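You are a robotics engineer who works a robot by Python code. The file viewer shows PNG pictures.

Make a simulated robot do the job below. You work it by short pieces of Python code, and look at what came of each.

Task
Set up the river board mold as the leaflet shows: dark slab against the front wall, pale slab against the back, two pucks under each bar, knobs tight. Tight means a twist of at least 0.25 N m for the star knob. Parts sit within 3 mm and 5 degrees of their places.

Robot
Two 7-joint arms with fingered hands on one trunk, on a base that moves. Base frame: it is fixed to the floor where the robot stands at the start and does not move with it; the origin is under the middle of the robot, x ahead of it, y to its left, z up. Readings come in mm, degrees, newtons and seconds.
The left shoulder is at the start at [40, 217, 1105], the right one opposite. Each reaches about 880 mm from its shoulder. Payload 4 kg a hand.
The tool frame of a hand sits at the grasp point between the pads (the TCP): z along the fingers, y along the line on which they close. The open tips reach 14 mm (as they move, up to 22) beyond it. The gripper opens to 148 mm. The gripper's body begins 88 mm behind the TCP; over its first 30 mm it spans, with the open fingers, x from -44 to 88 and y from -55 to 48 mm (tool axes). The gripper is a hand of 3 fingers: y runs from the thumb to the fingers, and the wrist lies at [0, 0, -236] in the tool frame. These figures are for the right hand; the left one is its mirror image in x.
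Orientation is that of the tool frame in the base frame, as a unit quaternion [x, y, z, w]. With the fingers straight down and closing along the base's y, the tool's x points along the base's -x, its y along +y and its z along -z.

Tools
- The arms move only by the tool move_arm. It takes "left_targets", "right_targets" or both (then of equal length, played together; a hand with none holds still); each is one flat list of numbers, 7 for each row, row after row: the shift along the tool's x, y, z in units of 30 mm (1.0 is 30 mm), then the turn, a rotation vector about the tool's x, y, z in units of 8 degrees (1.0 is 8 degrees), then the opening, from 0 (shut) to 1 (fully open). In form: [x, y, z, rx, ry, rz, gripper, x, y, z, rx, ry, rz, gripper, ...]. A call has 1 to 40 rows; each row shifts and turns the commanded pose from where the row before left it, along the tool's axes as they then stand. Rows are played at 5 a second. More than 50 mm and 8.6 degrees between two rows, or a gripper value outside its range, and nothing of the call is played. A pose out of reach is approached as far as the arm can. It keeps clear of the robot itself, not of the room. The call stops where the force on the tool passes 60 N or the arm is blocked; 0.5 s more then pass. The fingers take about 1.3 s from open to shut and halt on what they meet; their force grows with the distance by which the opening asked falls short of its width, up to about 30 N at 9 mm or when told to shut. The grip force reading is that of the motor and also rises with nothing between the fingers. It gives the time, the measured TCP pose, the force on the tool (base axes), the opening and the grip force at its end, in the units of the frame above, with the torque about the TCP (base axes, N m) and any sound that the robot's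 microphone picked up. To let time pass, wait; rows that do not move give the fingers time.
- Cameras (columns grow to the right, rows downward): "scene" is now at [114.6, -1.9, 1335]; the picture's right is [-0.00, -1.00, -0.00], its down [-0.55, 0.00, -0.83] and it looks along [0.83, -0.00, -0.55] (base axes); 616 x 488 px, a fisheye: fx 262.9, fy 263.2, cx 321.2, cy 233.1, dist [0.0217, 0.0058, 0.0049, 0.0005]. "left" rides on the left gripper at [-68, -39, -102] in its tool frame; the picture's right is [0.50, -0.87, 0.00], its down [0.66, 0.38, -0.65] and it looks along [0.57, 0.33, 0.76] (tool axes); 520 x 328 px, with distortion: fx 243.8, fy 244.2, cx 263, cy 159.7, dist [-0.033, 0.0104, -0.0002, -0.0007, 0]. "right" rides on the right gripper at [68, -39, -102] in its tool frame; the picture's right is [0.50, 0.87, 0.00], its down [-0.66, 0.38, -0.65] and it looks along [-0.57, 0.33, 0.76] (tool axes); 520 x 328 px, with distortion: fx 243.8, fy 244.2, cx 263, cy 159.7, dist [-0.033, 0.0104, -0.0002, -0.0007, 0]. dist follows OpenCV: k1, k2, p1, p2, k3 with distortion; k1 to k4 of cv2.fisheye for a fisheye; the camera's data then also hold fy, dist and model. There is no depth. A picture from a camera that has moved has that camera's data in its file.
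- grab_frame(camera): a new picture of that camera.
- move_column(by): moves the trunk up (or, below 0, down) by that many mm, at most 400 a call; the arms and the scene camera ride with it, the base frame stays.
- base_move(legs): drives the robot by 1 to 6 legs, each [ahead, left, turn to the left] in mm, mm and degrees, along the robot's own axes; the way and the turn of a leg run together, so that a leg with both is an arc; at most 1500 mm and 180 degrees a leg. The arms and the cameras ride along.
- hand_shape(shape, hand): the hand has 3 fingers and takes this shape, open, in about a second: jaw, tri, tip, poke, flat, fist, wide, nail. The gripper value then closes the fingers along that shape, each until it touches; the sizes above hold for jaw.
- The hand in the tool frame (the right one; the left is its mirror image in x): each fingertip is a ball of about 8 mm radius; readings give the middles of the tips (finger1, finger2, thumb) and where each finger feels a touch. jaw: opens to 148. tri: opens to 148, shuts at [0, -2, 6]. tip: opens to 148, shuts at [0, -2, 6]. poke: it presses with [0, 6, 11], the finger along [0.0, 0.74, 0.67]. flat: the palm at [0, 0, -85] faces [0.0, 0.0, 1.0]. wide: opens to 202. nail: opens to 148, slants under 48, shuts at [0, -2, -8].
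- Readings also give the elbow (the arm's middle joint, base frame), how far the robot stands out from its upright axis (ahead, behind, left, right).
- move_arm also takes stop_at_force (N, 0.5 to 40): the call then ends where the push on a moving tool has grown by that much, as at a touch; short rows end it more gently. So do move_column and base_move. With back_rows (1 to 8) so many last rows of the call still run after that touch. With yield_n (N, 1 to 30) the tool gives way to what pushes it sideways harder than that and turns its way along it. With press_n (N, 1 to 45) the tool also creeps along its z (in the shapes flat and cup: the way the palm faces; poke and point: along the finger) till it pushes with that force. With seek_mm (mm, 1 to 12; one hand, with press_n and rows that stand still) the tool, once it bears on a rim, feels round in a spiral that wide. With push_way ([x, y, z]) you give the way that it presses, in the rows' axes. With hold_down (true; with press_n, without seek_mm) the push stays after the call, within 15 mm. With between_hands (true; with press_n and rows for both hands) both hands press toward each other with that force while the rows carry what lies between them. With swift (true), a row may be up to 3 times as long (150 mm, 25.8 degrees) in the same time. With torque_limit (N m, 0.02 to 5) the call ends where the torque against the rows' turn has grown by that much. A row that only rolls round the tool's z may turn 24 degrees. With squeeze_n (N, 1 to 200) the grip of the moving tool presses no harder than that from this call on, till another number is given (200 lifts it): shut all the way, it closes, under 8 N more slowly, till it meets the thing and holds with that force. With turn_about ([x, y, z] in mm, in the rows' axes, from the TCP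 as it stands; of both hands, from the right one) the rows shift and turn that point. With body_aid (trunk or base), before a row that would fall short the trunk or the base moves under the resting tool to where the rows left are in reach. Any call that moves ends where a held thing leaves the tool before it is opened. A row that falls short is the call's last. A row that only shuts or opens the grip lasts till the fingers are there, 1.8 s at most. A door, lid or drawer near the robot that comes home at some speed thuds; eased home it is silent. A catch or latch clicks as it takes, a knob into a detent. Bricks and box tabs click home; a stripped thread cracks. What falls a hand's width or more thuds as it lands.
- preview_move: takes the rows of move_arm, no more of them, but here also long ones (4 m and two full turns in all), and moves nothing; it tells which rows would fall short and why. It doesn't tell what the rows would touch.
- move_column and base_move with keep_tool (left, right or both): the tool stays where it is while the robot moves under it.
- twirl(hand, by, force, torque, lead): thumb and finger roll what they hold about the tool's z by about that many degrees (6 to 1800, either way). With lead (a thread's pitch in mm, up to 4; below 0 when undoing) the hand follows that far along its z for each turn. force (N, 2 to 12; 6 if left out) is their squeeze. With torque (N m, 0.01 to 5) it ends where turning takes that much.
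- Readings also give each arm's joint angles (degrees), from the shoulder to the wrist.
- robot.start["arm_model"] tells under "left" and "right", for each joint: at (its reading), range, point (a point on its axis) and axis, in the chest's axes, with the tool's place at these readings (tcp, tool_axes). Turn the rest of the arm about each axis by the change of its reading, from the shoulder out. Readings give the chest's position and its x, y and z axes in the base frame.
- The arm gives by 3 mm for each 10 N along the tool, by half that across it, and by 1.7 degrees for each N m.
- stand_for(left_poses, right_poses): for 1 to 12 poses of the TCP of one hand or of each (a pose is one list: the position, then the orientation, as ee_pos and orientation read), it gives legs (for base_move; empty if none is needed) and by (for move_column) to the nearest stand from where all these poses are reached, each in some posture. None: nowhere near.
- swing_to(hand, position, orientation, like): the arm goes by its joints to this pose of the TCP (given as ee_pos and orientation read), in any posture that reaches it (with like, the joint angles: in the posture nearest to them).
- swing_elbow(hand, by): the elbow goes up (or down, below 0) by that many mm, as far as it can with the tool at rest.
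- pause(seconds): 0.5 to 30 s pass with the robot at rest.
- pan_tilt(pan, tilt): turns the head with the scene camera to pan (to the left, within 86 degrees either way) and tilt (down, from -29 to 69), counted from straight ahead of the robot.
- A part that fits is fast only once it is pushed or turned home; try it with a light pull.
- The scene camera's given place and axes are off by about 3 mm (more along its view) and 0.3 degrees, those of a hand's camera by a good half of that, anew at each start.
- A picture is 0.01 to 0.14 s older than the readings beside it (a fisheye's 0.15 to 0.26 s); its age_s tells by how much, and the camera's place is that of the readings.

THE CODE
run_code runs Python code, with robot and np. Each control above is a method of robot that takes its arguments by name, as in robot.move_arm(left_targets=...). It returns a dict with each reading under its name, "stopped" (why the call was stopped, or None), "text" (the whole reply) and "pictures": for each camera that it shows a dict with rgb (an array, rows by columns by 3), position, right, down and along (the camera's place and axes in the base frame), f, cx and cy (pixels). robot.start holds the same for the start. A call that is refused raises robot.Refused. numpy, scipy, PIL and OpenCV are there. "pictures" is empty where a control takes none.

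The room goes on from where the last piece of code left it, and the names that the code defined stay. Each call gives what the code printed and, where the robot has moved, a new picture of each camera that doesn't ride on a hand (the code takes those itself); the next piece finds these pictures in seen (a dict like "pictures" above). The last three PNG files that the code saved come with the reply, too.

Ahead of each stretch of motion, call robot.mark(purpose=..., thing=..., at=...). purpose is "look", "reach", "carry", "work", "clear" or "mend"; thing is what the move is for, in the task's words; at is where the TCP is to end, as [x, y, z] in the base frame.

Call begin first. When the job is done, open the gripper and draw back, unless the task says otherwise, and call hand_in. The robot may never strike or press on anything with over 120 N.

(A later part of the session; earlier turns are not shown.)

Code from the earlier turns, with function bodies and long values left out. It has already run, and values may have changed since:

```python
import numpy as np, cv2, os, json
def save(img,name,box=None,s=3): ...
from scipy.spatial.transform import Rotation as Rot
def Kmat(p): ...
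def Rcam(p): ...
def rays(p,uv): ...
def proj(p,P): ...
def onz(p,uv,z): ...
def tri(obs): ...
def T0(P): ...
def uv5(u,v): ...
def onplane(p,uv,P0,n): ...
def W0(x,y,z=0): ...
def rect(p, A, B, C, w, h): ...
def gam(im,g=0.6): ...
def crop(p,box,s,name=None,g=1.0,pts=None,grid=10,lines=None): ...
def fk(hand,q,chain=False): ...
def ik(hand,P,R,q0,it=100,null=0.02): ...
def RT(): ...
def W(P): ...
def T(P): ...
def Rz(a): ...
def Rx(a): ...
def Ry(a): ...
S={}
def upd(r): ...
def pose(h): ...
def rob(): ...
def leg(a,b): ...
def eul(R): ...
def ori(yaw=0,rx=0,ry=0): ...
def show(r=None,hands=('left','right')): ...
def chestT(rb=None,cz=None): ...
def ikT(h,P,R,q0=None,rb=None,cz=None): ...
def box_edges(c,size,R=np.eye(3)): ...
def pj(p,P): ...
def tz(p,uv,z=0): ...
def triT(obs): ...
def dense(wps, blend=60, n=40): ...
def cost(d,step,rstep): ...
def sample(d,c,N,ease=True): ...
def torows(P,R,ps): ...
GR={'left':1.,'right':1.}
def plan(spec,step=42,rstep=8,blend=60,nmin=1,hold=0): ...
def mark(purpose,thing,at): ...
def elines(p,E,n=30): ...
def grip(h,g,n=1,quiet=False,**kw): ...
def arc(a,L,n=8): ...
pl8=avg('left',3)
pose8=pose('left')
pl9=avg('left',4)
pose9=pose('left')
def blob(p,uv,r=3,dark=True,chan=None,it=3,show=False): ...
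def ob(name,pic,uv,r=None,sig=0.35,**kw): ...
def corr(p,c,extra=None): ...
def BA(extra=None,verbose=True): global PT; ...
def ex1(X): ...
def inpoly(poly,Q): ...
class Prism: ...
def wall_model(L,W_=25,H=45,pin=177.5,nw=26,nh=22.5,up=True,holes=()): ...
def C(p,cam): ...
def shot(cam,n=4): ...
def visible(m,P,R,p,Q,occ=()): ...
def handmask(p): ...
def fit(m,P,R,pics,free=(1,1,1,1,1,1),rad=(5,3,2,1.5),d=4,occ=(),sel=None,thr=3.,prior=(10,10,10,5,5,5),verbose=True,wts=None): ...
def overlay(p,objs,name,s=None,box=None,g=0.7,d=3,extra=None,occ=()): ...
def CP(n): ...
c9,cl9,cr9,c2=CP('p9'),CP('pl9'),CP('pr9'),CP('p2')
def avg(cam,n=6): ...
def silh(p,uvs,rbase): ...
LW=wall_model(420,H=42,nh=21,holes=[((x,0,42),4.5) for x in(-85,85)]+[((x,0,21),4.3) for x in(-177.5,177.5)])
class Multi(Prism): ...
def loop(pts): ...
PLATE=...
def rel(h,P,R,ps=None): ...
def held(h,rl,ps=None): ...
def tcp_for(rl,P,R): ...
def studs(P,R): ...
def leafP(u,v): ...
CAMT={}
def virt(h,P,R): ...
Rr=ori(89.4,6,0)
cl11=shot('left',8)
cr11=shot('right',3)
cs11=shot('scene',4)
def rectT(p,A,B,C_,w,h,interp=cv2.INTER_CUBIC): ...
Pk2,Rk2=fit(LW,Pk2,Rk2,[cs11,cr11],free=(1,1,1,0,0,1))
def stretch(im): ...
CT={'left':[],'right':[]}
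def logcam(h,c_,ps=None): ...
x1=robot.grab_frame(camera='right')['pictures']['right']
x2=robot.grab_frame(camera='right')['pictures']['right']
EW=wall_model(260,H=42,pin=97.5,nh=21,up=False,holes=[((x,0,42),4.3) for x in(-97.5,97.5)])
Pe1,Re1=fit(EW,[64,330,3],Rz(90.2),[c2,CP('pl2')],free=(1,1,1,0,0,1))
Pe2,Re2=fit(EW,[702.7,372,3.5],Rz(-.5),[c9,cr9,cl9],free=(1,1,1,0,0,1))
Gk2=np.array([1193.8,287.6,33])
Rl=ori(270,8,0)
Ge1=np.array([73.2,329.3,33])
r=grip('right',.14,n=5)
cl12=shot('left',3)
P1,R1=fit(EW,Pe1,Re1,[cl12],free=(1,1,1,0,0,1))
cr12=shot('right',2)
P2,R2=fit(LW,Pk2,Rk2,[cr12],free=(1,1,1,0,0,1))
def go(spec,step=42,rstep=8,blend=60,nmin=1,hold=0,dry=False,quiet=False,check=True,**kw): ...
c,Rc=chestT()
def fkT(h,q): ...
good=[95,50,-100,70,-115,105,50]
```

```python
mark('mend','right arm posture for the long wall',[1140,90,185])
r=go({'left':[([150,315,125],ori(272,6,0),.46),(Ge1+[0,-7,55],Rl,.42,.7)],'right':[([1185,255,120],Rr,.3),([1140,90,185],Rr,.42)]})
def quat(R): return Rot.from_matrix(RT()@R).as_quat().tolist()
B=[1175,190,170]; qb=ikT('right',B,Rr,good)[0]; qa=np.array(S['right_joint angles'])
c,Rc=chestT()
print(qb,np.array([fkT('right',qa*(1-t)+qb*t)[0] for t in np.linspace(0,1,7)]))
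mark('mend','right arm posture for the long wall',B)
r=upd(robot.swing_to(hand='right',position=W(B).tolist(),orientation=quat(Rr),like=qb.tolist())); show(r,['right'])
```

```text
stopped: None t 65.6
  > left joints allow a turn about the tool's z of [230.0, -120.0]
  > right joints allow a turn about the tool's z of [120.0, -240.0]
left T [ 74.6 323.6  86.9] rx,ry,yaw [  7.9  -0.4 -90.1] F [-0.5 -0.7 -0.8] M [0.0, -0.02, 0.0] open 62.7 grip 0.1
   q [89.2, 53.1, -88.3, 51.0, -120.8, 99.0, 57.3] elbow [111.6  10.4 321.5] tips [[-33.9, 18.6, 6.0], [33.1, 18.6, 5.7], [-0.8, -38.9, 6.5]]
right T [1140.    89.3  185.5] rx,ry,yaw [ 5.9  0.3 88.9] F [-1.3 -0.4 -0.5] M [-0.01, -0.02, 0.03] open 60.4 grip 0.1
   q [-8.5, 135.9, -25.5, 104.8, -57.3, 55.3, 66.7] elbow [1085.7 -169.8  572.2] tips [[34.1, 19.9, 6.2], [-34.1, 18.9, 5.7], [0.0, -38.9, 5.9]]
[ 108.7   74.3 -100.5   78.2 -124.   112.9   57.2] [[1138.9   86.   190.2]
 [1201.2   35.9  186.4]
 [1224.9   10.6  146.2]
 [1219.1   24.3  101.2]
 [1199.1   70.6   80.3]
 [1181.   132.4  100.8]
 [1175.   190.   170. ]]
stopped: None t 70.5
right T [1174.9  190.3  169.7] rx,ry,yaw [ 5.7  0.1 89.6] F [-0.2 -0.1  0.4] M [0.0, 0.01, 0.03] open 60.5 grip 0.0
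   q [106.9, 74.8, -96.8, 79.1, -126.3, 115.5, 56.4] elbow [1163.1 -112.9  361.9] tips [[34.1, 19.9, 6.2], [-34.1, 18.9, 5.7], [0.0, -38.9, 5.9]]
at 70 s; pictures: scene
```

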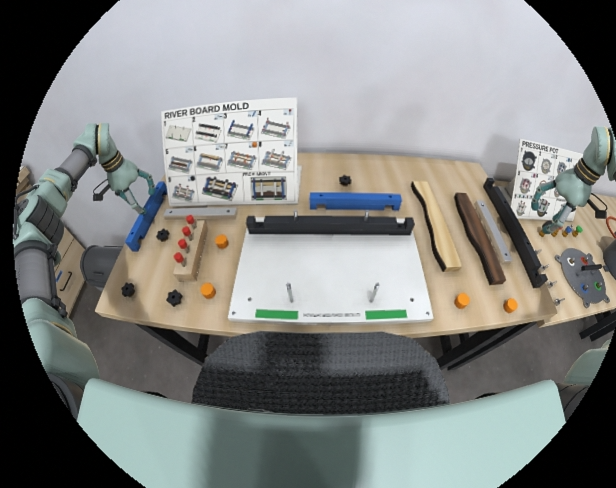

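```python
cl13=shot('left',3); cs13=shot('scene',6); cr13=shot('right',3); print(logcam('left',cl13),logcam('right',cr13))
P1,R1=fit(EW,Pe1,Re1,[cl13],free=(1,1,1,0,0,1))
P1,R1=fit(EW,Pe1,Re1,[cl13,cs13],free=(1,1,1,0,0,1)); print(rel('left',P1,R1)[0])
P2,R2=fit(LW,Pk2,Rk2,[cr13,cs13],free=(1,1,1,0,0,1))
Ge1=np.array([P1[0]+9.2,P1[1]-.8,33]); Gk2=np.array([P2[0]-9.2,P2[1]-.6,33])
mark('reach','long wall (front) and left end wall',Gk2)
r=go({'left':[(Ge1,Rl,.42)],'right':[(Gk2+[0,-7,55],Rr,.42),(Gk2,Rr,.42,.45)]},blend=25)
cl=shot('left',2); cr=shot('right',2); print(logcam('left',cl),logcam('right',cr))
P1,R1=fit(EW,P1,R1,[cl],free=(1,1,1,0,0,1)); print(rel('left',P1,R1)[0])
P2,R2=fit(LW,P2,R2,[cr],free=(1,1,1,0,0,1)); print(rel('right',P2,R2)[0])
overlay(cl,[(EW,P1,R1)],'a.png',box=(0,0,520,328),s=2);overlay(cr,[(LW,P2,R2)],'b.png',box=(0,0,520,328),s=2);
```

```text
(array([ -66.1,  -38. , -102.2]), [0.06, -0.1, 0.07]) (array([  68.2,  -38.8, -103.7]), [-0.1, -0.06, -0.11])
fit [ 64.5 333.    1.1] rx,ry,yaw [0.0, 0.0, 90.02] n [176] med 0.12 sd [0.1, 0.69, 0.43, 0.0, 0.0, 0.05]
fit [ 64.  330.1   3.1] rx,ry,yaw [0.0, 0.0, 89.94] n [176, 217] med 0.17 sd [0.06, 0.29, 0.17, 0.0, 0.0, 0.05]
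[ -5.3 -11.2  83.6]
fit [1203.   288.7    2.8] rx,ry,yaw [0.0, 0.0, 89.51] n [193, 428] med 0.12 sd [0.06, 0.21, 0.16, 0.0, 0.0, 0.03]
stopped: None t 72.4
  > left joints allow a turn about the tool's z of [230.0, -120.0]
  > right joints allow a turn about the tool's z of [120.0, -220.0]
left T [ 72.  329.2  35.3] rx,ry,yaw [  8.1   0.2 -90.2] F [-0.1  0.4 -0.2] M [0.02, 0.01, 0.0] open 62.7 grip 0.1
   q [82.6, 51.3, -85.9, 47.5, -119.4, 92.3, 58.5] elbow [121.7  17.  295.8] tips [[-33.9, 18.6, 6.0], [33.1, 18.6, 5.7], [-0.8, -38.9, 6.5]]
right T [1194.   289.9   33.9] rx,ry,yaw [ 6.2 -0.1 89.4] F [0.2 0.5 0.5] M [0.0, -0.01, 0.0] open 60.5 grip 0.1
   q [84.5, 55.8, -91.4, 43.6, -113.9, 92.4, 50.5] elbow [1105.1   -5.3  303. ] tips [[34.1, 19.9, 6.2], [-34.1, 18.9, 5.7], [0.0, -38.9, 5.9]]
(array([ -65.7,  -36.8, -100.5]), [0.05, -0.01, -0.09]) (array([  68.1,  -38. , -103.5]), [-0.09, 0.17, 0.01])
fit [ 65.  332.6   1.6] rx,ry,yaw [0.0, 0.0, 89.98] n [185] med 0.18 sd [0.12, 0.73, 0.3, 0.0, 0.0, 0.04]
[-1.4 -6.8 33.9]
fit [1202.1  289.7    3.6] rx,ry,yaw [0.0, 0.0, 89.47] n [237] med 0.12 sd [0.07, 0.5, 0.19, 0.0, 0.0, 0.02]
[ 3.4 -8.  30.1]
at 72 s; pictures: scene, a.png, b.png
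```

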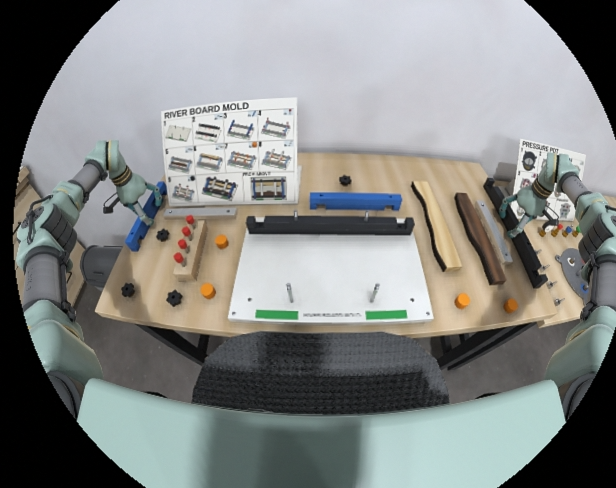

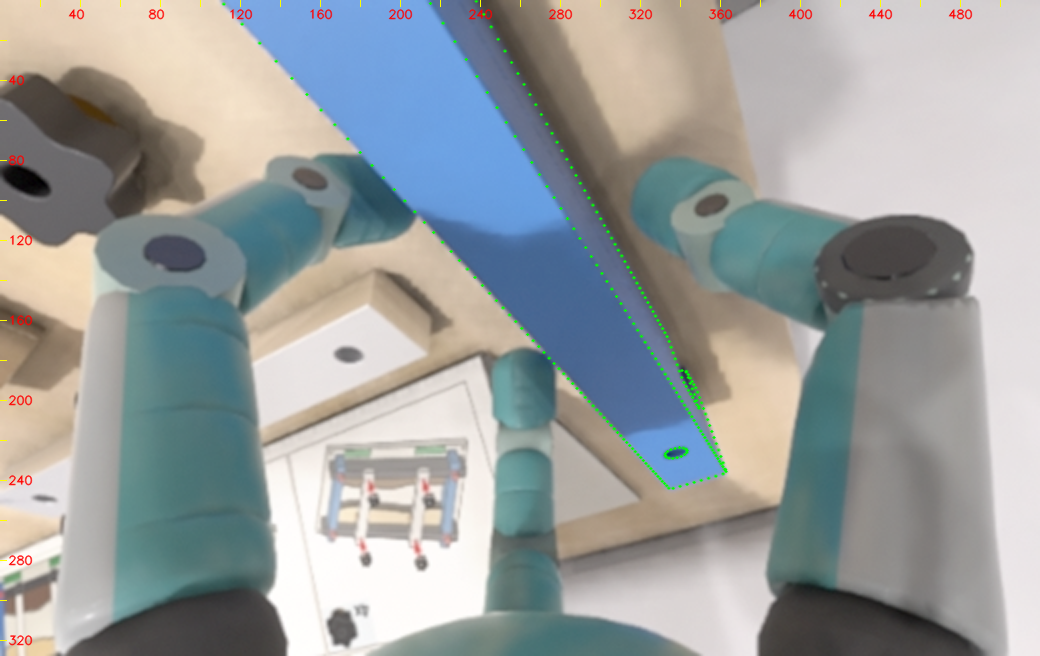

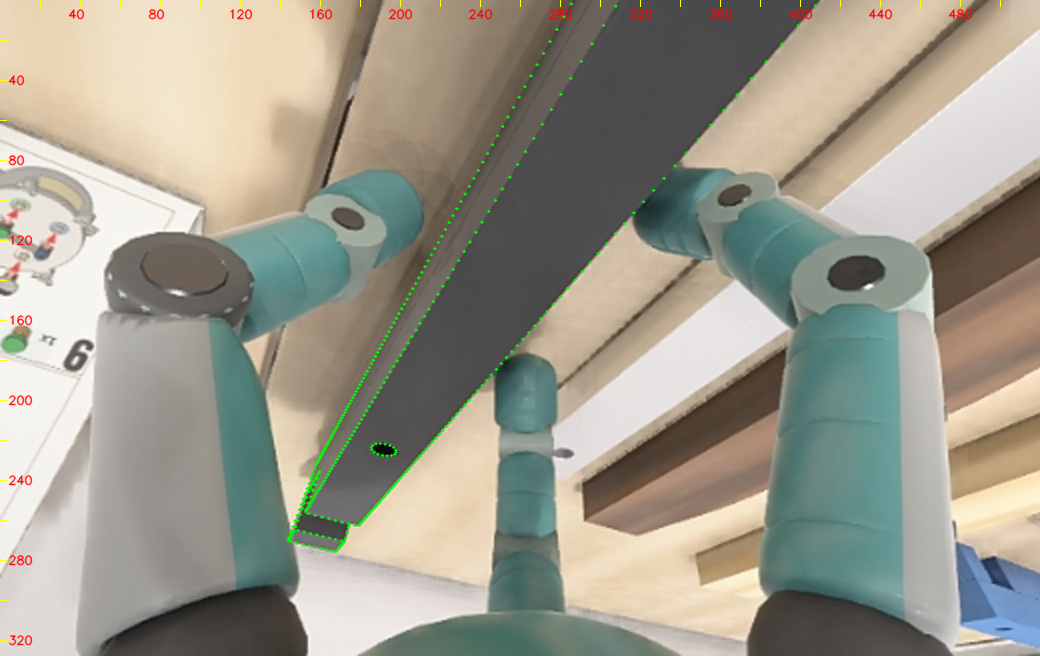

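```python
def grip2(gl,gr,n=5,quiet=False,**kw):
    r=upd(robot.move_arm(left_targets=[0,0,0,0,0,0,gl]*n,right_targets=[0,0,0,0,0,0,gr]*n,**kw)); GR['left'],GR['right']=gl,gr
    if not quiet: show(r)
    return r
r=grip2(.14,.14,6)
cl=shot('left',2); cr=shot('right',2); cs=shot('scene',4); logcam('left',cl);logcam('right',cr)
P1,R1=fit(EW,[P1[0]-1,330.3,3],R1,[cl,cs]); rlL=rel('left',P1,R1); print(rlL[0])
P2,R2=fit(LW,[P2[0],288.3,3],R2,[cr,cs]); rlR=rel('right',P2,R2); print(rlR[0])
Pp=np.array([628.2,166.5,20.3]); Rp=Rz(-.23)
PtR,RtR=tcp_for(rlR,Pp+Rp@[0,-97.5,88],Rp); print(PtR,eul(RtR))
PR,RR=pose('right'); PL,RL=pose('left')
wp={'right':[(PR+[-3,-8,70],RR,None,.8),([1000,190,175],Rz(45)@RR),(PtR+[70,10,40],RtR),(PtR,RtR,None,.4)],
    'left':[(PL+[5,-8,100],RL),([235,215,180],RL)]}
pl=go(wp,step=35,rstep=7,blend=[35,90,40],dry=True)
for P,R,g in pl['right'][::2]:
    a,b=held('right',rlR,(P,R)); print(a+b@[210,0,0],a-b@[210,0,0])
```

```text
stopped: None t 75.4
  > left_mean force [-0.04, 0.17, -0.03]
  > left_touch [None, None, [0.5, -19.8, 5.1]]
  > right_mean force [-0.06, 0.32, -0.08]
  > right_touch [[5.7, 4.9, 3.7], [-5.7, 4.8, 3.9], [0.2, -20.9, 4.6]]
  > left joints allow a turn about the tool's z of [230.0, -120.0]
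  > right joints allow a turn about the tool's z of [120.0, -220.0]
left T [ 72.4 329.1  35. ] rx,ry,yaw [  8.1   0.3 -90.1] F [ 0.3 -0.1 -0.3] M [0.01, -0.02, -0.02] open 31.8 grip 29.9
   q [82.6, 51.5, -85.9, 47.9, -119.4, 92.3, 58.8] elbow [121.3  17.2 290.8] tips [[-6.0, 10.9, 0.2], [3.8, 10.6, -1.3], [-0.1, -23.8, 4.7]]
right T [1194.1  290.4   34.4] rx,ry,yaw [ 6.2  0.1 89.5] F [-0.9 -0.   0. ] M [0.02, 0.03, 0.03] open 30.3 grip 29.9
   q [84.4, 56.0, -91.3, 43.9, -113.9, 92.3, 50.7] elbow [1107.6   -4.1  301.2] tips [[5.6, 8.8, 2.1], [-5.0, 9.7, 1.2], [0.1, -25.1, 5.0]]
fit [ 67.  329.    3.7] rx,ry,yaw [0.11, -2.16, 88.95] n [158, 202] med 0.17 sd [0.13, 0.37, 0.14, 0.08, 0.22, 0.04]
[-4.5 -5.2 31. ]
fit [1201.8  289.     3.2] rx,ry,yaw [0.15, 0.49, 89.54] n [196, 355] med 0.16 sd [0.11, 0.31, 0.13, 0.05, 0.16, 0.03]
[ 4.7 -7.8 30.9]
[629.3  77.  139.4] [-0.4 -6.  -0.3]
35 rows: right hand would fall short: row 25, 26, 27, 28, 29, 30, 31, 32, 33, 34, 35 (row 25: joint 6, 7 at its end (1 is at the shoulder); short by 5.0 mm and 2.0 degrees; another posture of the arm reaches the last pose; with body_aid the robot looks for a place from which the rows are in reach)
left fingertips at the last pose, as now bent (base frame): [[962.0, -328.0, 1038.0], [967.0, -319.0, 1040.0], [934.0, -305.0, 1034.0]]
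right fingertips at the last pose, as now bent (base frame): [[1231.0, -618.0, 994.0], [1242.0, -624.0, 995.0], [1220.0, -651.0, 991.0]]
[1202.9  497.4   17.6] [1199.5   77.4   16.5]
[1189.2  487.5   70. ] [1190.9   67.5   68.9]
[1085.5  456.6   96.7] [1188.2   49.4   95.6]
[978.5 411.6 118.4] [1176.2   41.   117.4]
[875.5 357.  135.3] [1156.4   44.8  134.2]
[865.9 361.2 141.2] [1095.7    9.6  140.5]
[881.9 370.4 144. ] [1020.4  -26.1  143.7]
[900.9 368.4 145. ] [939.9 -49.8 145.2]
[920.3 354.4 145.3] [857.6 -60.9 145.8]
[937.4 328.4 145.7] [776.7 -59.6 146.4]
[949.5 291.3 146.1] [700.2 -46.8 146.9]
[953.8 244.5 146.6] [630.6 -23.6 147.3]
[948.5 190.3 147.2] [570.3   7.8 147.7]
[932.  131.4 147.3] [521.   45.2 147.6]
[905.2  79.3 142.3] [485.2  81.  142.3]
[879.8  74.2 132.1] [459.8  75.9 132.1]
[855.8  70.7 118.6] [435.8  72.4 118.6]
[837.8  68.2 108.3] [417.8  69.8 108.3]
at 75 s; pictures: scene
```

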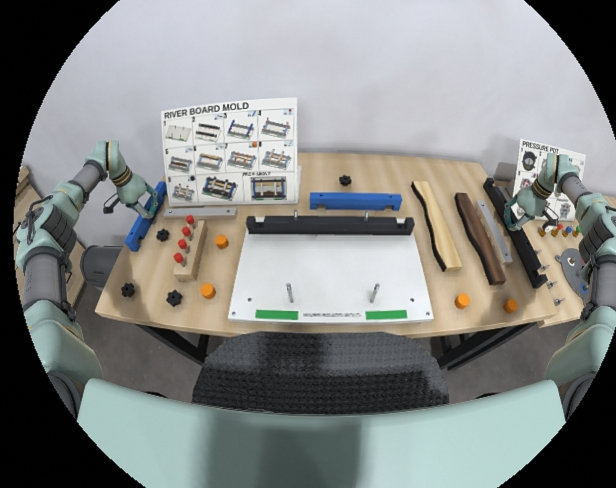

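```python
PtR,RtR=tcp_for(rlR,Pp+Rp@[0,-97.5,88],Rp@Rz(180)); print(PtR,eul(RtR))
wp={'right':[(PR+[-3,-8,70],RR,None,.8),([1000,190,175],Rz(40)@RR),(PtR+[70,10,40],RtR),(PtR,RtR,None,.4)],
    'left':[(PL+[5,-8,100],RL),([235,215,180],RL)]}
mark('carry','long wall (front)',PtR)
r=go(wp,step=35,rstep=7,blend=[35,90,40])
cs=shot('scene',6); cr=shot('right',3); cl=shot('left',3); logcam('left',cl);logcam('right',cr)
Pw,Rw=held('right',rlR); print('expected',Pw)
Pw,Rw=fit(LW,Pw,Rw,[cs,cr])
occ=[(LW,Pw,Rw),(LW,Pp+Rp@[0,97.5,0],Rp)]
for pics in([cs],[cr],[cs,cr]):
    fit(LW,Pw,Rw,pics,free=(1,1,0,0,0,1))
    P_,R_=fit(PLATE,Pp,Rp,pics,free=(1,1,0,0,0,1),occ=occ)
overlay(cs,[(LW,Pw,Rw),(PLATE,P_,R_)],'a.png',extra=studs(P_,R_),occ=occ[1:]); overlay(cr,[(LW,Pw,Rw),(PLATE,P_,R_)],'b.png',extra=studs(P_,R_),occ=occ[1:]);
```

```text
[626.3  61.  139.4] [  0.4   6.  179.7]
stopped: None t 81.6
  > left_touch [None, None, [-0.5, -19.6, 4.9]]
  > right_touch [None, None, [-0.2, -19.8, 4.8]]
  > left joints allow a turn about the tool's z of [270.0, -100.0]
  > right joints allow a turn about the tool's z of [130.0, -250.0]
right T [624.5  60.5 136.9] rx,ry,yaw [  0.5   6.  179.9] F [-0.1 -0.5 -4.1] M [0.0, 0.0, 0.03] open 29.9 grip 29.1
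   q [96.5, 20.9, -86.8, 130.0, -116.3, 102.3, 77.7] elbow [923.4 116.9 367.1] tips [[5.5, 10.0, 0.1], [-4.9, 9.6, 0.7], [0.1, -25.1, 5.0]]
left T [234.9 215.  180.7] rx,ry,yaw [  8.1   0.2 -90.1] F [ 0.2  0.1 -2.9] M [-0.02, -0.03, -0.02] open 31.6 grip 30.3
   q [99.1, 63.1, -85.4, 104.8, -127.7, 116.8, 92.6] elbow [ 76.1 -44.8 360.7] tips [[-6.0, 10.9, 0.2], [3.8, 10.6, -1.3], [-0.1, -23.8, 4.7]]
expected [625.9  68.5 105.8]
fit [624.8  67.4 105.4] rx,ry,yaw [-0.87, 0.48, -179.7] n [378, 187] med 0.22 sd [0.17, 0.09, 0.13, 0.14, 0.07, 0.03]
fit [624.8  67.3 105.4] rx,ry,yaw [-0.87, 0.48, -179.69] n [378] med 0.19 sd [0.18, 0.1, 0.0, 0.0, 0.0, 0.04]
fit [628.1 166.3  20.3] rx,ry,yaw [0.0, 0.0, -0.11] n [261] med 0.17 sd [0.18, 0.16, 0.0, 0.0, 0.0, 0.06]
fit [626.1  67.6 105.4] rx,ry,yaw [-0.87, 0.48, -179.63] n [183] med 0.19 sd [0.62, 0.05, 0.0, 0.0, 0.0, 0.03]
fit [627.7 168.1  20.3] rx,ry,yaw [0.0, 0.0, -0.5] n [50] med 0.15 sd [0.23, 0.9, 0.0, 0.0, 0.0, 0.17]
fit [624.8  67.4 105.4] rx,ry,yaw [-0.87, 0.48, -179.7] n [376, 187] med 0.22 sd [0.17, 0.05, 0.0, 0.0, 0.0, 0.03]
fit [628.  166.3  20.3] rx,ry,yaw [0.0, 0.0, -0.14] n [261, 45] med 0.18 sd [0.15, 0.16, 0.0, 0.0, 0.0, 0.06]
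at 82 s; pictures: scene, a.png, b.png
```

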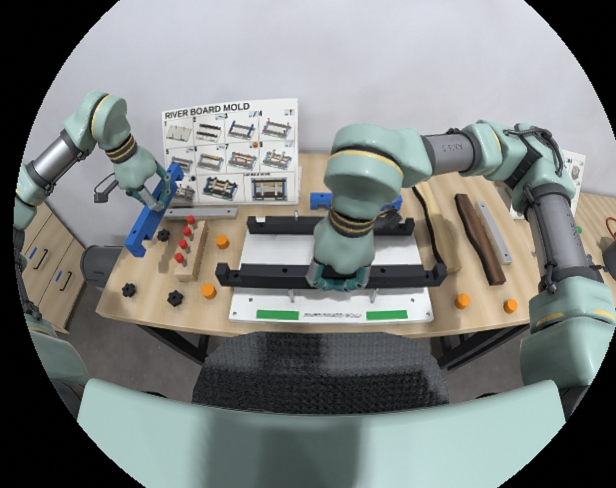

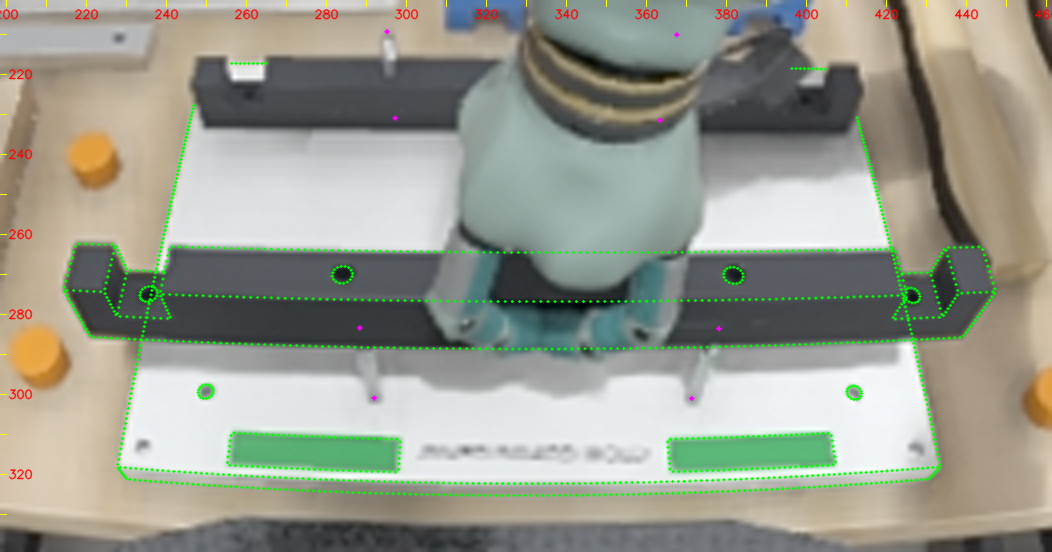

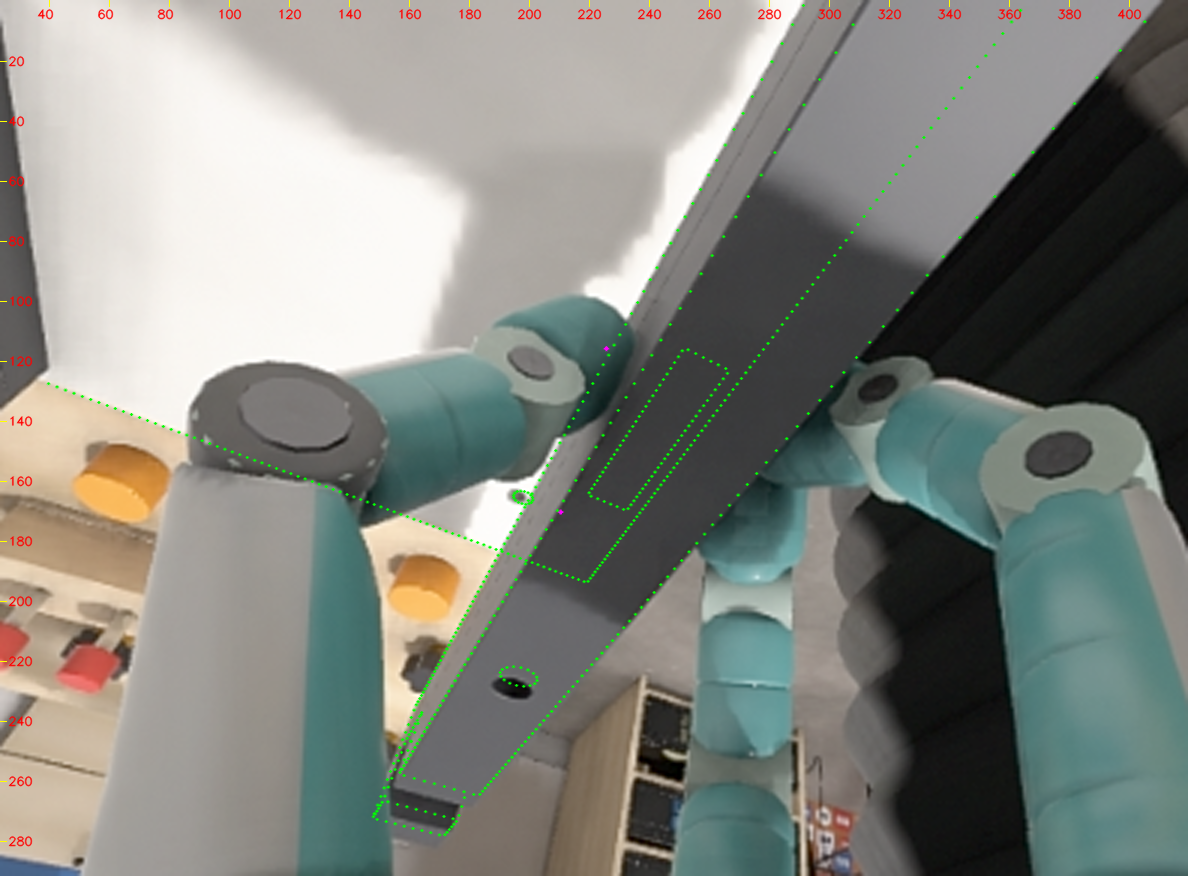

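```python
Pa,Ra=fit(LW,Pw,Rw,[cs],rad=(3,2,1.5,1.5))
Pq,Rq=fit(PLATE,Pp,Rp,[cs],free=(1,1,1,0,0,1),occ=[(LW,Pa,Ra),occ[1]])
Pb,Rb=fit(LW,Pw+[-4,0,0],Rw,[cr],prior=(10,10,10,1,1,5)); print(rel('right',Pb,Rb)[0],CT['right'][-1][0])
Pb,Rb=fit(LW,Pw+[0,0,2],Rw,[cr],prior=(10,10,10,1,1,5)); print(rel('right',Pb,Rb)[0])
overlay(cr,[(LW,Pb,Rb)],'b.png')
fit(LW,Pp+Rp@[0,97.5,0],Rp,[cs],free=(1,1,0,0,0,1),sel=lambda Q:(Q[:,0]<-30)|(Q[:,0]>160));
```

```text
fit [625.   67.  105.9] rx,ry,yaw [-0.85, 0.82, -179.5] n [380] med 0.19 sd [0.22, 0.28, 0.41, 0.35, 0.26, 0.15]
fit [628.2 166.7  19.3] rx,ry,yaw [0.0, 0.0, -0.12] n [259] med 0.16 sd [0.17, 0.21, 0.37, 0.0, 0.0, 0.06]
fit [623.4  67.9 107.5] rx,ry,yaw [-1.17, 1.0, -179.7] n [202] med 0.13 sd [0.55, 0.07, 0.22, 0.1, 0.09, 0.03]
[ 2.  -7.1 29.4] [  66.9  -39.1 -103.2]
fit [623.4  67.9 107.5] rx,ry,yaw [-1.17, 1.0, -179.7] n [202] med 0.13 sd [0.55, 0.07, 0.22, 0.1, 0.09, 0.03]
[ 2.  -7.1 29.4]
fit [628.4 265.1  20.3] rx,ry,yaw [0.0, 0.0, -0.37] n [253] med 0.18 sd [0.28, 0.22, 0.0, 0.0, 0.0, 0.08]
at 82 s; pictures: b.png
```

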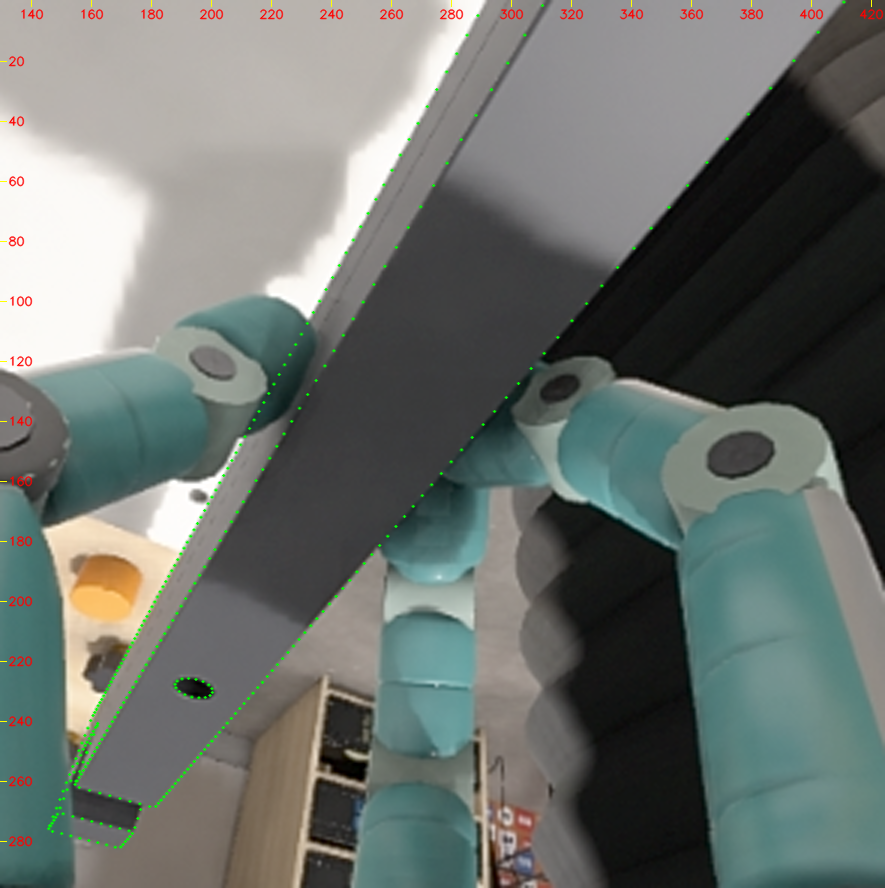

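```python
def Rw_(rx,ry,yaw): return Ry(ry)@Rx(rx)@Rz(yaw)
rlR=rel('right',np.array([624.9,67.3,106]),Rw_(-1,.85,180.35))
Pt,Rt=tcp_for(rlR,[627.9,69.1,103],Rz(179.82))
mark('carry','long wall (front)',Pt+[0,0,-83])
r=go({'right':[(Pt,Rt,None,.6),(Pt+[0,0,-86],Rt)]},step=5,blend=0,stop_at_force=6)
cs=shot('scene',4); cr=shot('right',2); logcam('right',cr)
Pw,Rw=held('right',rlR); print('expected',Pw)
Pw,Rw=fit(LW,Pw,Rw,[cs])
overlay(cs,[(LW,Pw,Rw)],'a.png'); crop(cr,(0,0,520,328),2,'b.png',.7,grid=20);
```

```text
stopped: stopped in row 20 (right hand): the force on the tool changed by as much as was asked; the commanded pose now lies on the row's line, as far along as the tool got t 86.3
  > left_touch [None, None, [0.8, -19.8, 5.1]]
  > right_touch [None, None, [0.7, -20.0, 4.7]]
  > right joints allow a turn about the tool's z of [120.0, -280.0]
  > stopped in row 20 (right hand) the force on the tool changed by as much as was asked; the commanded pose now lies on the row's line, as far along as the tool got
right T [627.7  62.5  51.1] rx,ry,yaw [  1.5   5.2 179.2] F [-0.3 -0.2 -2.5] M [0.0, 0.0, -0.01] open 29.9 grip 30.0
   q [88.0, 20.5, -96.1, 130.4, -129.4, 98.0, 81.5] elbow [919.  120.3 310.7] tips [[5.5, 10.0, 0.1], [-4.9, 9.6, 0.7], [0.1, -24.1, 5.6]]
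expected [628.6  69.8  20.3]
fit [628.6  70.4  19.8] rx,ry,yaw [0.55, -0.19, 179.78] n [366] med 0.19 sd [0.33, 0.33, 0.61, 0.39, 0.44, 0.21]
at 86 s; pictures: scene, a.png, b.png
```

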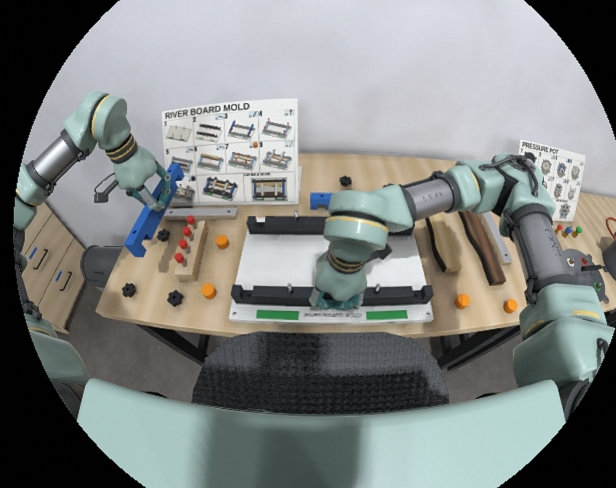

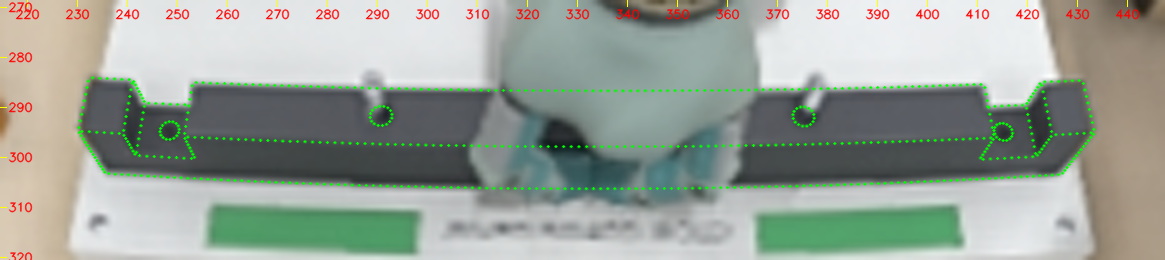

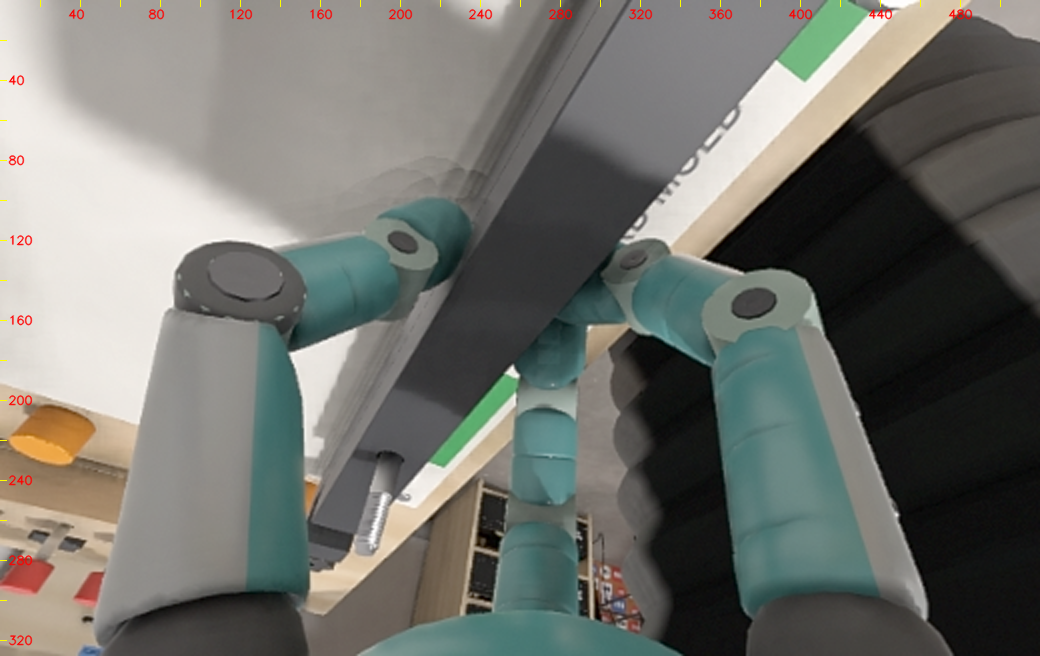

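```python
cl=shot('left',3); logcam('left',cl)
P1,R1=held('left',rlL); P1,R1=fit(EW,P1,R1,[cl,cs]); fit(EW,P1,R1,[cl],prior=(10,10,10,1,2,5)); fit(EW,P1,R1,[cs])
rlL=rel('left',P1,R1); overlay(cl,[(EW,P1,R1)],'a.png')
Pp=np.array([628.3,167.0,20.2]); Rp=Rz(-.2)
PtL,RtL=tcp_for(rlL,Pp+Rp@[-177.5,0,52],Rp@Rz(90)); print(PtL,eul(RtL))
PR,RR=pose('right'); Ge2=np.array([702.3,371.6-8.5,33]); Re=ori(179.9)
mark('clear','long wall (front)',PR+[0,0,70])
r=grip('right',.38,quiet=True)
mark('carry','left end wall',PtL)
r=go({'right':[(PR+[5,0,75],RR,.42),([700,300,135],Re),(Ge2+[0,0,55],Re,.42,.6)],'left':[(PtL+[-50,10,55],RtL),(PtL,RtL,None,.4)]},step=38,blend=[40,50])
cs=shot('scene',8); cr=shot('right',3); cl=shot('left',3); logcam('left',cl);logcam('right',cr)
crop(cl,(0,0,520,328),2,'b.png',.7,grid=20);
```

```text
fit [228.4 215.8 147.9] rx,ry,yaw [0.55, -2.08, 89.02] n [157, 206] med 0.17 sd [0.1, 0.26, 0.11, 0.06, 0.17, 0.04]
fit [228.5 218.8 147.1] rx,ry,yaw [0.33, -1.8, 88.98] n [158] med 0.16 sd [0.11, 0.92, 0.26, 0.17, 0.17, 0.07]
fit [228.1 215.6 147.5] rx,ry,yaw [0.18, -2.77, 89.56] n [205] med 0.09 sd [1.65, 1.63, 1.64, 0.28, 0.63, 0.31]
[458.3 167.2 104.5] [  7.5   2.3 -89.3]
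stopped: None t 91.1
  > left_touch [None, None, [0.6, -20.1, 5.5]]
  > left joints allow a turn about the tool's z of [330.0, -60.0]
  > right joints allow a turn about the tool's z of [170.0, -180.0]
right T [703.  363.7  89.8] rx,ry,yaw [  0.   -0.1 179.5] F [0.6 0.2 0.2] M [-0.0, 0.02, -0.01] open 60.7 grip 0.1
   q [95.4, 11.2, -103.0, 53.6, -109.7, 100.3, 10.6] elbow [860.4 129.2 354.5] tips [[34.2, 18.3, 5.4], [-34.1, 19.0, 6.3], [0.0, -39.0, 6.2]]
left T [460.6 166.5 103.7] rx,ry,yaw [  7.6   1.9 -89.6] F [ 0.   0.1 -2.1] M [0.02, -0.05, 0.03] open 31.6 grip 29.5
   q [86.8, 36.4, -83.2, 122.1, -138.4, 119.7, 134.4] elbow [194.3  80.2 314.4] tips [[-4.9, 10.2, 1.2], [3.8, 10.6, -1.3], [-0.1, -23.8, 4.7]]
at 91 s; pictures: scene, a.png, b.png
```

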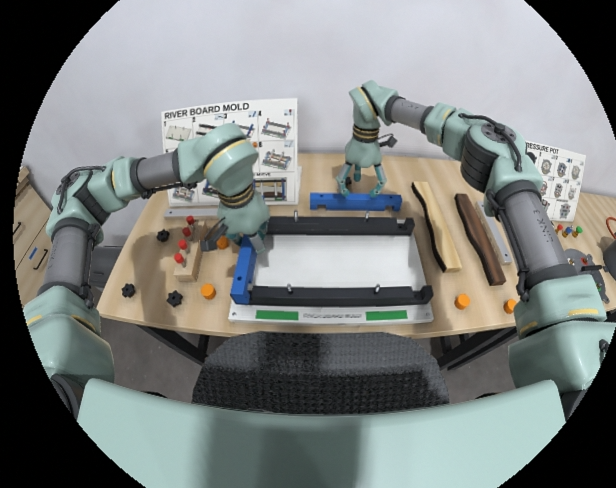

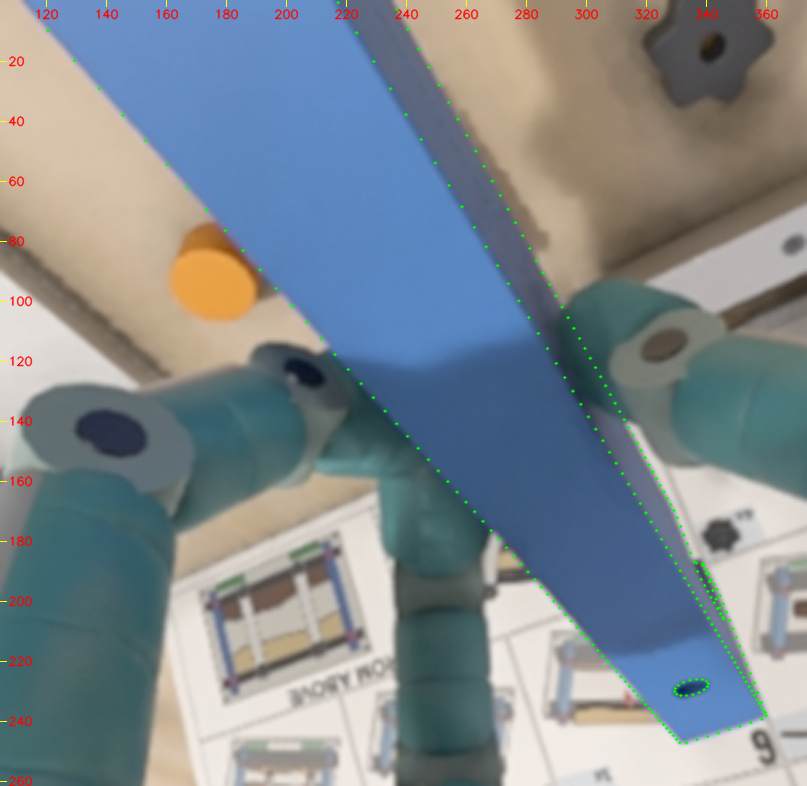

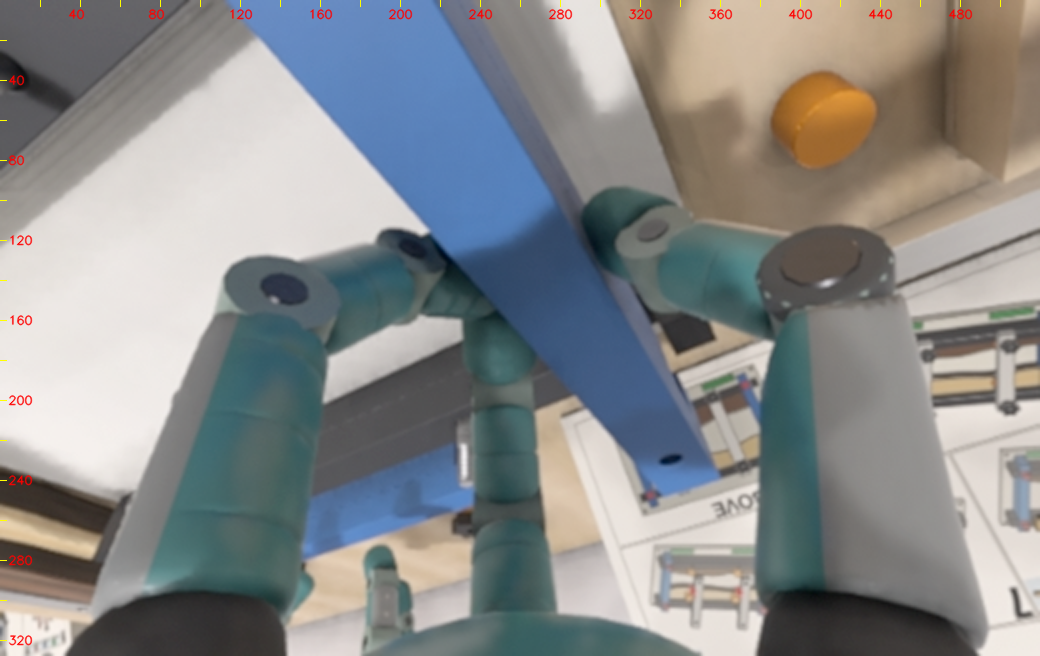

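```python
P1,R1=held('left',rlL); print('expected',P1)
P1,R1=fit(EW,P1,R1,[cl,cs,cr]); 
oc=[(EW,P1,R1)]
WB=(LW,Pp+Rp@[0,97.5,0],Rp); WF=(LW,Pp+Rp@[0,-97.5,0],Rp)
for nm,pics in(('scene',[cs]),('left',[cl]),('right',[cr]),('all',[cs,cl,cr])):
    print(nm)
    fit(EW,P1,R1,pics,free=(1,1,0,0,0,1),rad=(3,2,1.5))
    Bw=fit(*WB,pics,free=(1,1,0,0,0,1),occ=oc,rad=(3,2,1.5)); Fw=fit(*WF,pics,free=(1,1,0,0,0,1),occ=oc,rad=(3,2,1.5))
objs=[(EW,P1,R1),(LW,*Bw),(LW,*Fw)]
overlay(cs,objs,'a.png',occ=oc,box=(215,205,345,325)); overlay(cl,objs,'b.png',occ=oc,box=(0,0,520,328),s=2); overlay(cr,objs,'c.png',occ=oc,box=(0,0,520,328),s=2);
```

```text
expected [453.3 167.   71.3]
fit [451.8 167.8  71.9] rx,ry,yaw [0.17, 0.03, 89.47] n [164, 135, 51] med 0.23 sd [0.1, 0.29, 0.14, 0.08, 0.16, 0.04]
scene
fit [451.6 166.6  71.9] rx,ry,yaw [0.17, 0.03, 89.68] n [136] med 0.21 sd [0.46, 0.36, 0.0, 0.0, 0.0, 0.31]
fit [628.6 265.1  20.2] rx,ry,yaw [0.0, 0.0, -0.1] n [267] med 0.2 sd [0.32, 0.19, 0.0, 0.0, 0.0, 0.1]
fit [628.8  69.5  20.2] rx,ry,yaw [0.0, 0.0, -0.19] n [397] med 0.2 sd [0.25, 0.11, 0.0, 0.0, 0.0, 0.06]
left
fit [451.8 167.8  71.9] rx,ry,yaw [0.17, 0.03, 89.46] n [165] med 0.19 sd [0.05, 0.32, 0.0, 0.0, 0.0, 0.04]
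fit [628.3 263.9  20.2] rx,ry,yaw [0.0, 0.0, -0.55] n [113] med 0.19 sd [0.19, 0.13, 0.0, 0.0, 0.0, 0.06]
fit [628.6  68.6  20.2] rx,ry,yaw [0.0, 0.0, -0.28] n [43] med 0.14 sd [0.21, 0.22, 0.0, 0.0, 0.0, 0.13]
right
fit [448.3 168.1  71.9] rx,ry,yaw [0.17, 0.03, 89.37] n [44] med 0.13 sd [0.5, 0.33, 0.0, 0.0, 0.0, 0.3]
fit [626.4 264.8  20.2] rx,ry,yaw [0.0, 0.0, -0.35] n [249] med 0.75 sd [0.11, 0.11, 0.0, 0.0, 0.0, 0.04]
fit [623.3  69.4  20.2] rx,ry,yaw [0.0, 0.0, -0.0] n [147] med 0.29 sd [0.59, 0.22, 0.0, 0.0, 0.0, 0.1]
all
fit [451.8 167.8  71.9] rx,ry,yaw [0.17, 0.03, 89.47] n [132, 164, 50] med 0.24 sd [0.05, 0.24, 0.0, 0.0, 0.0, 0.04]
fit [628.3 264.7  20.2] rx,ry,yaw [0.0, 0.0, -0.26] n [267, 109, 224] med 0.34 sd [0.16, 0.1, 0.0, 0.0, 0.0, 0.05]
fit [628.7  69.1  20.2] rx,ry,yaw [0.0, 0.0, -0.07] n [398, 43, 132] med 0.26 sd [0.18, 0.09, 0.0, 0.0, 0.0, 0.04]
at 91 s; pictures: a.png, b.png, c.png
```

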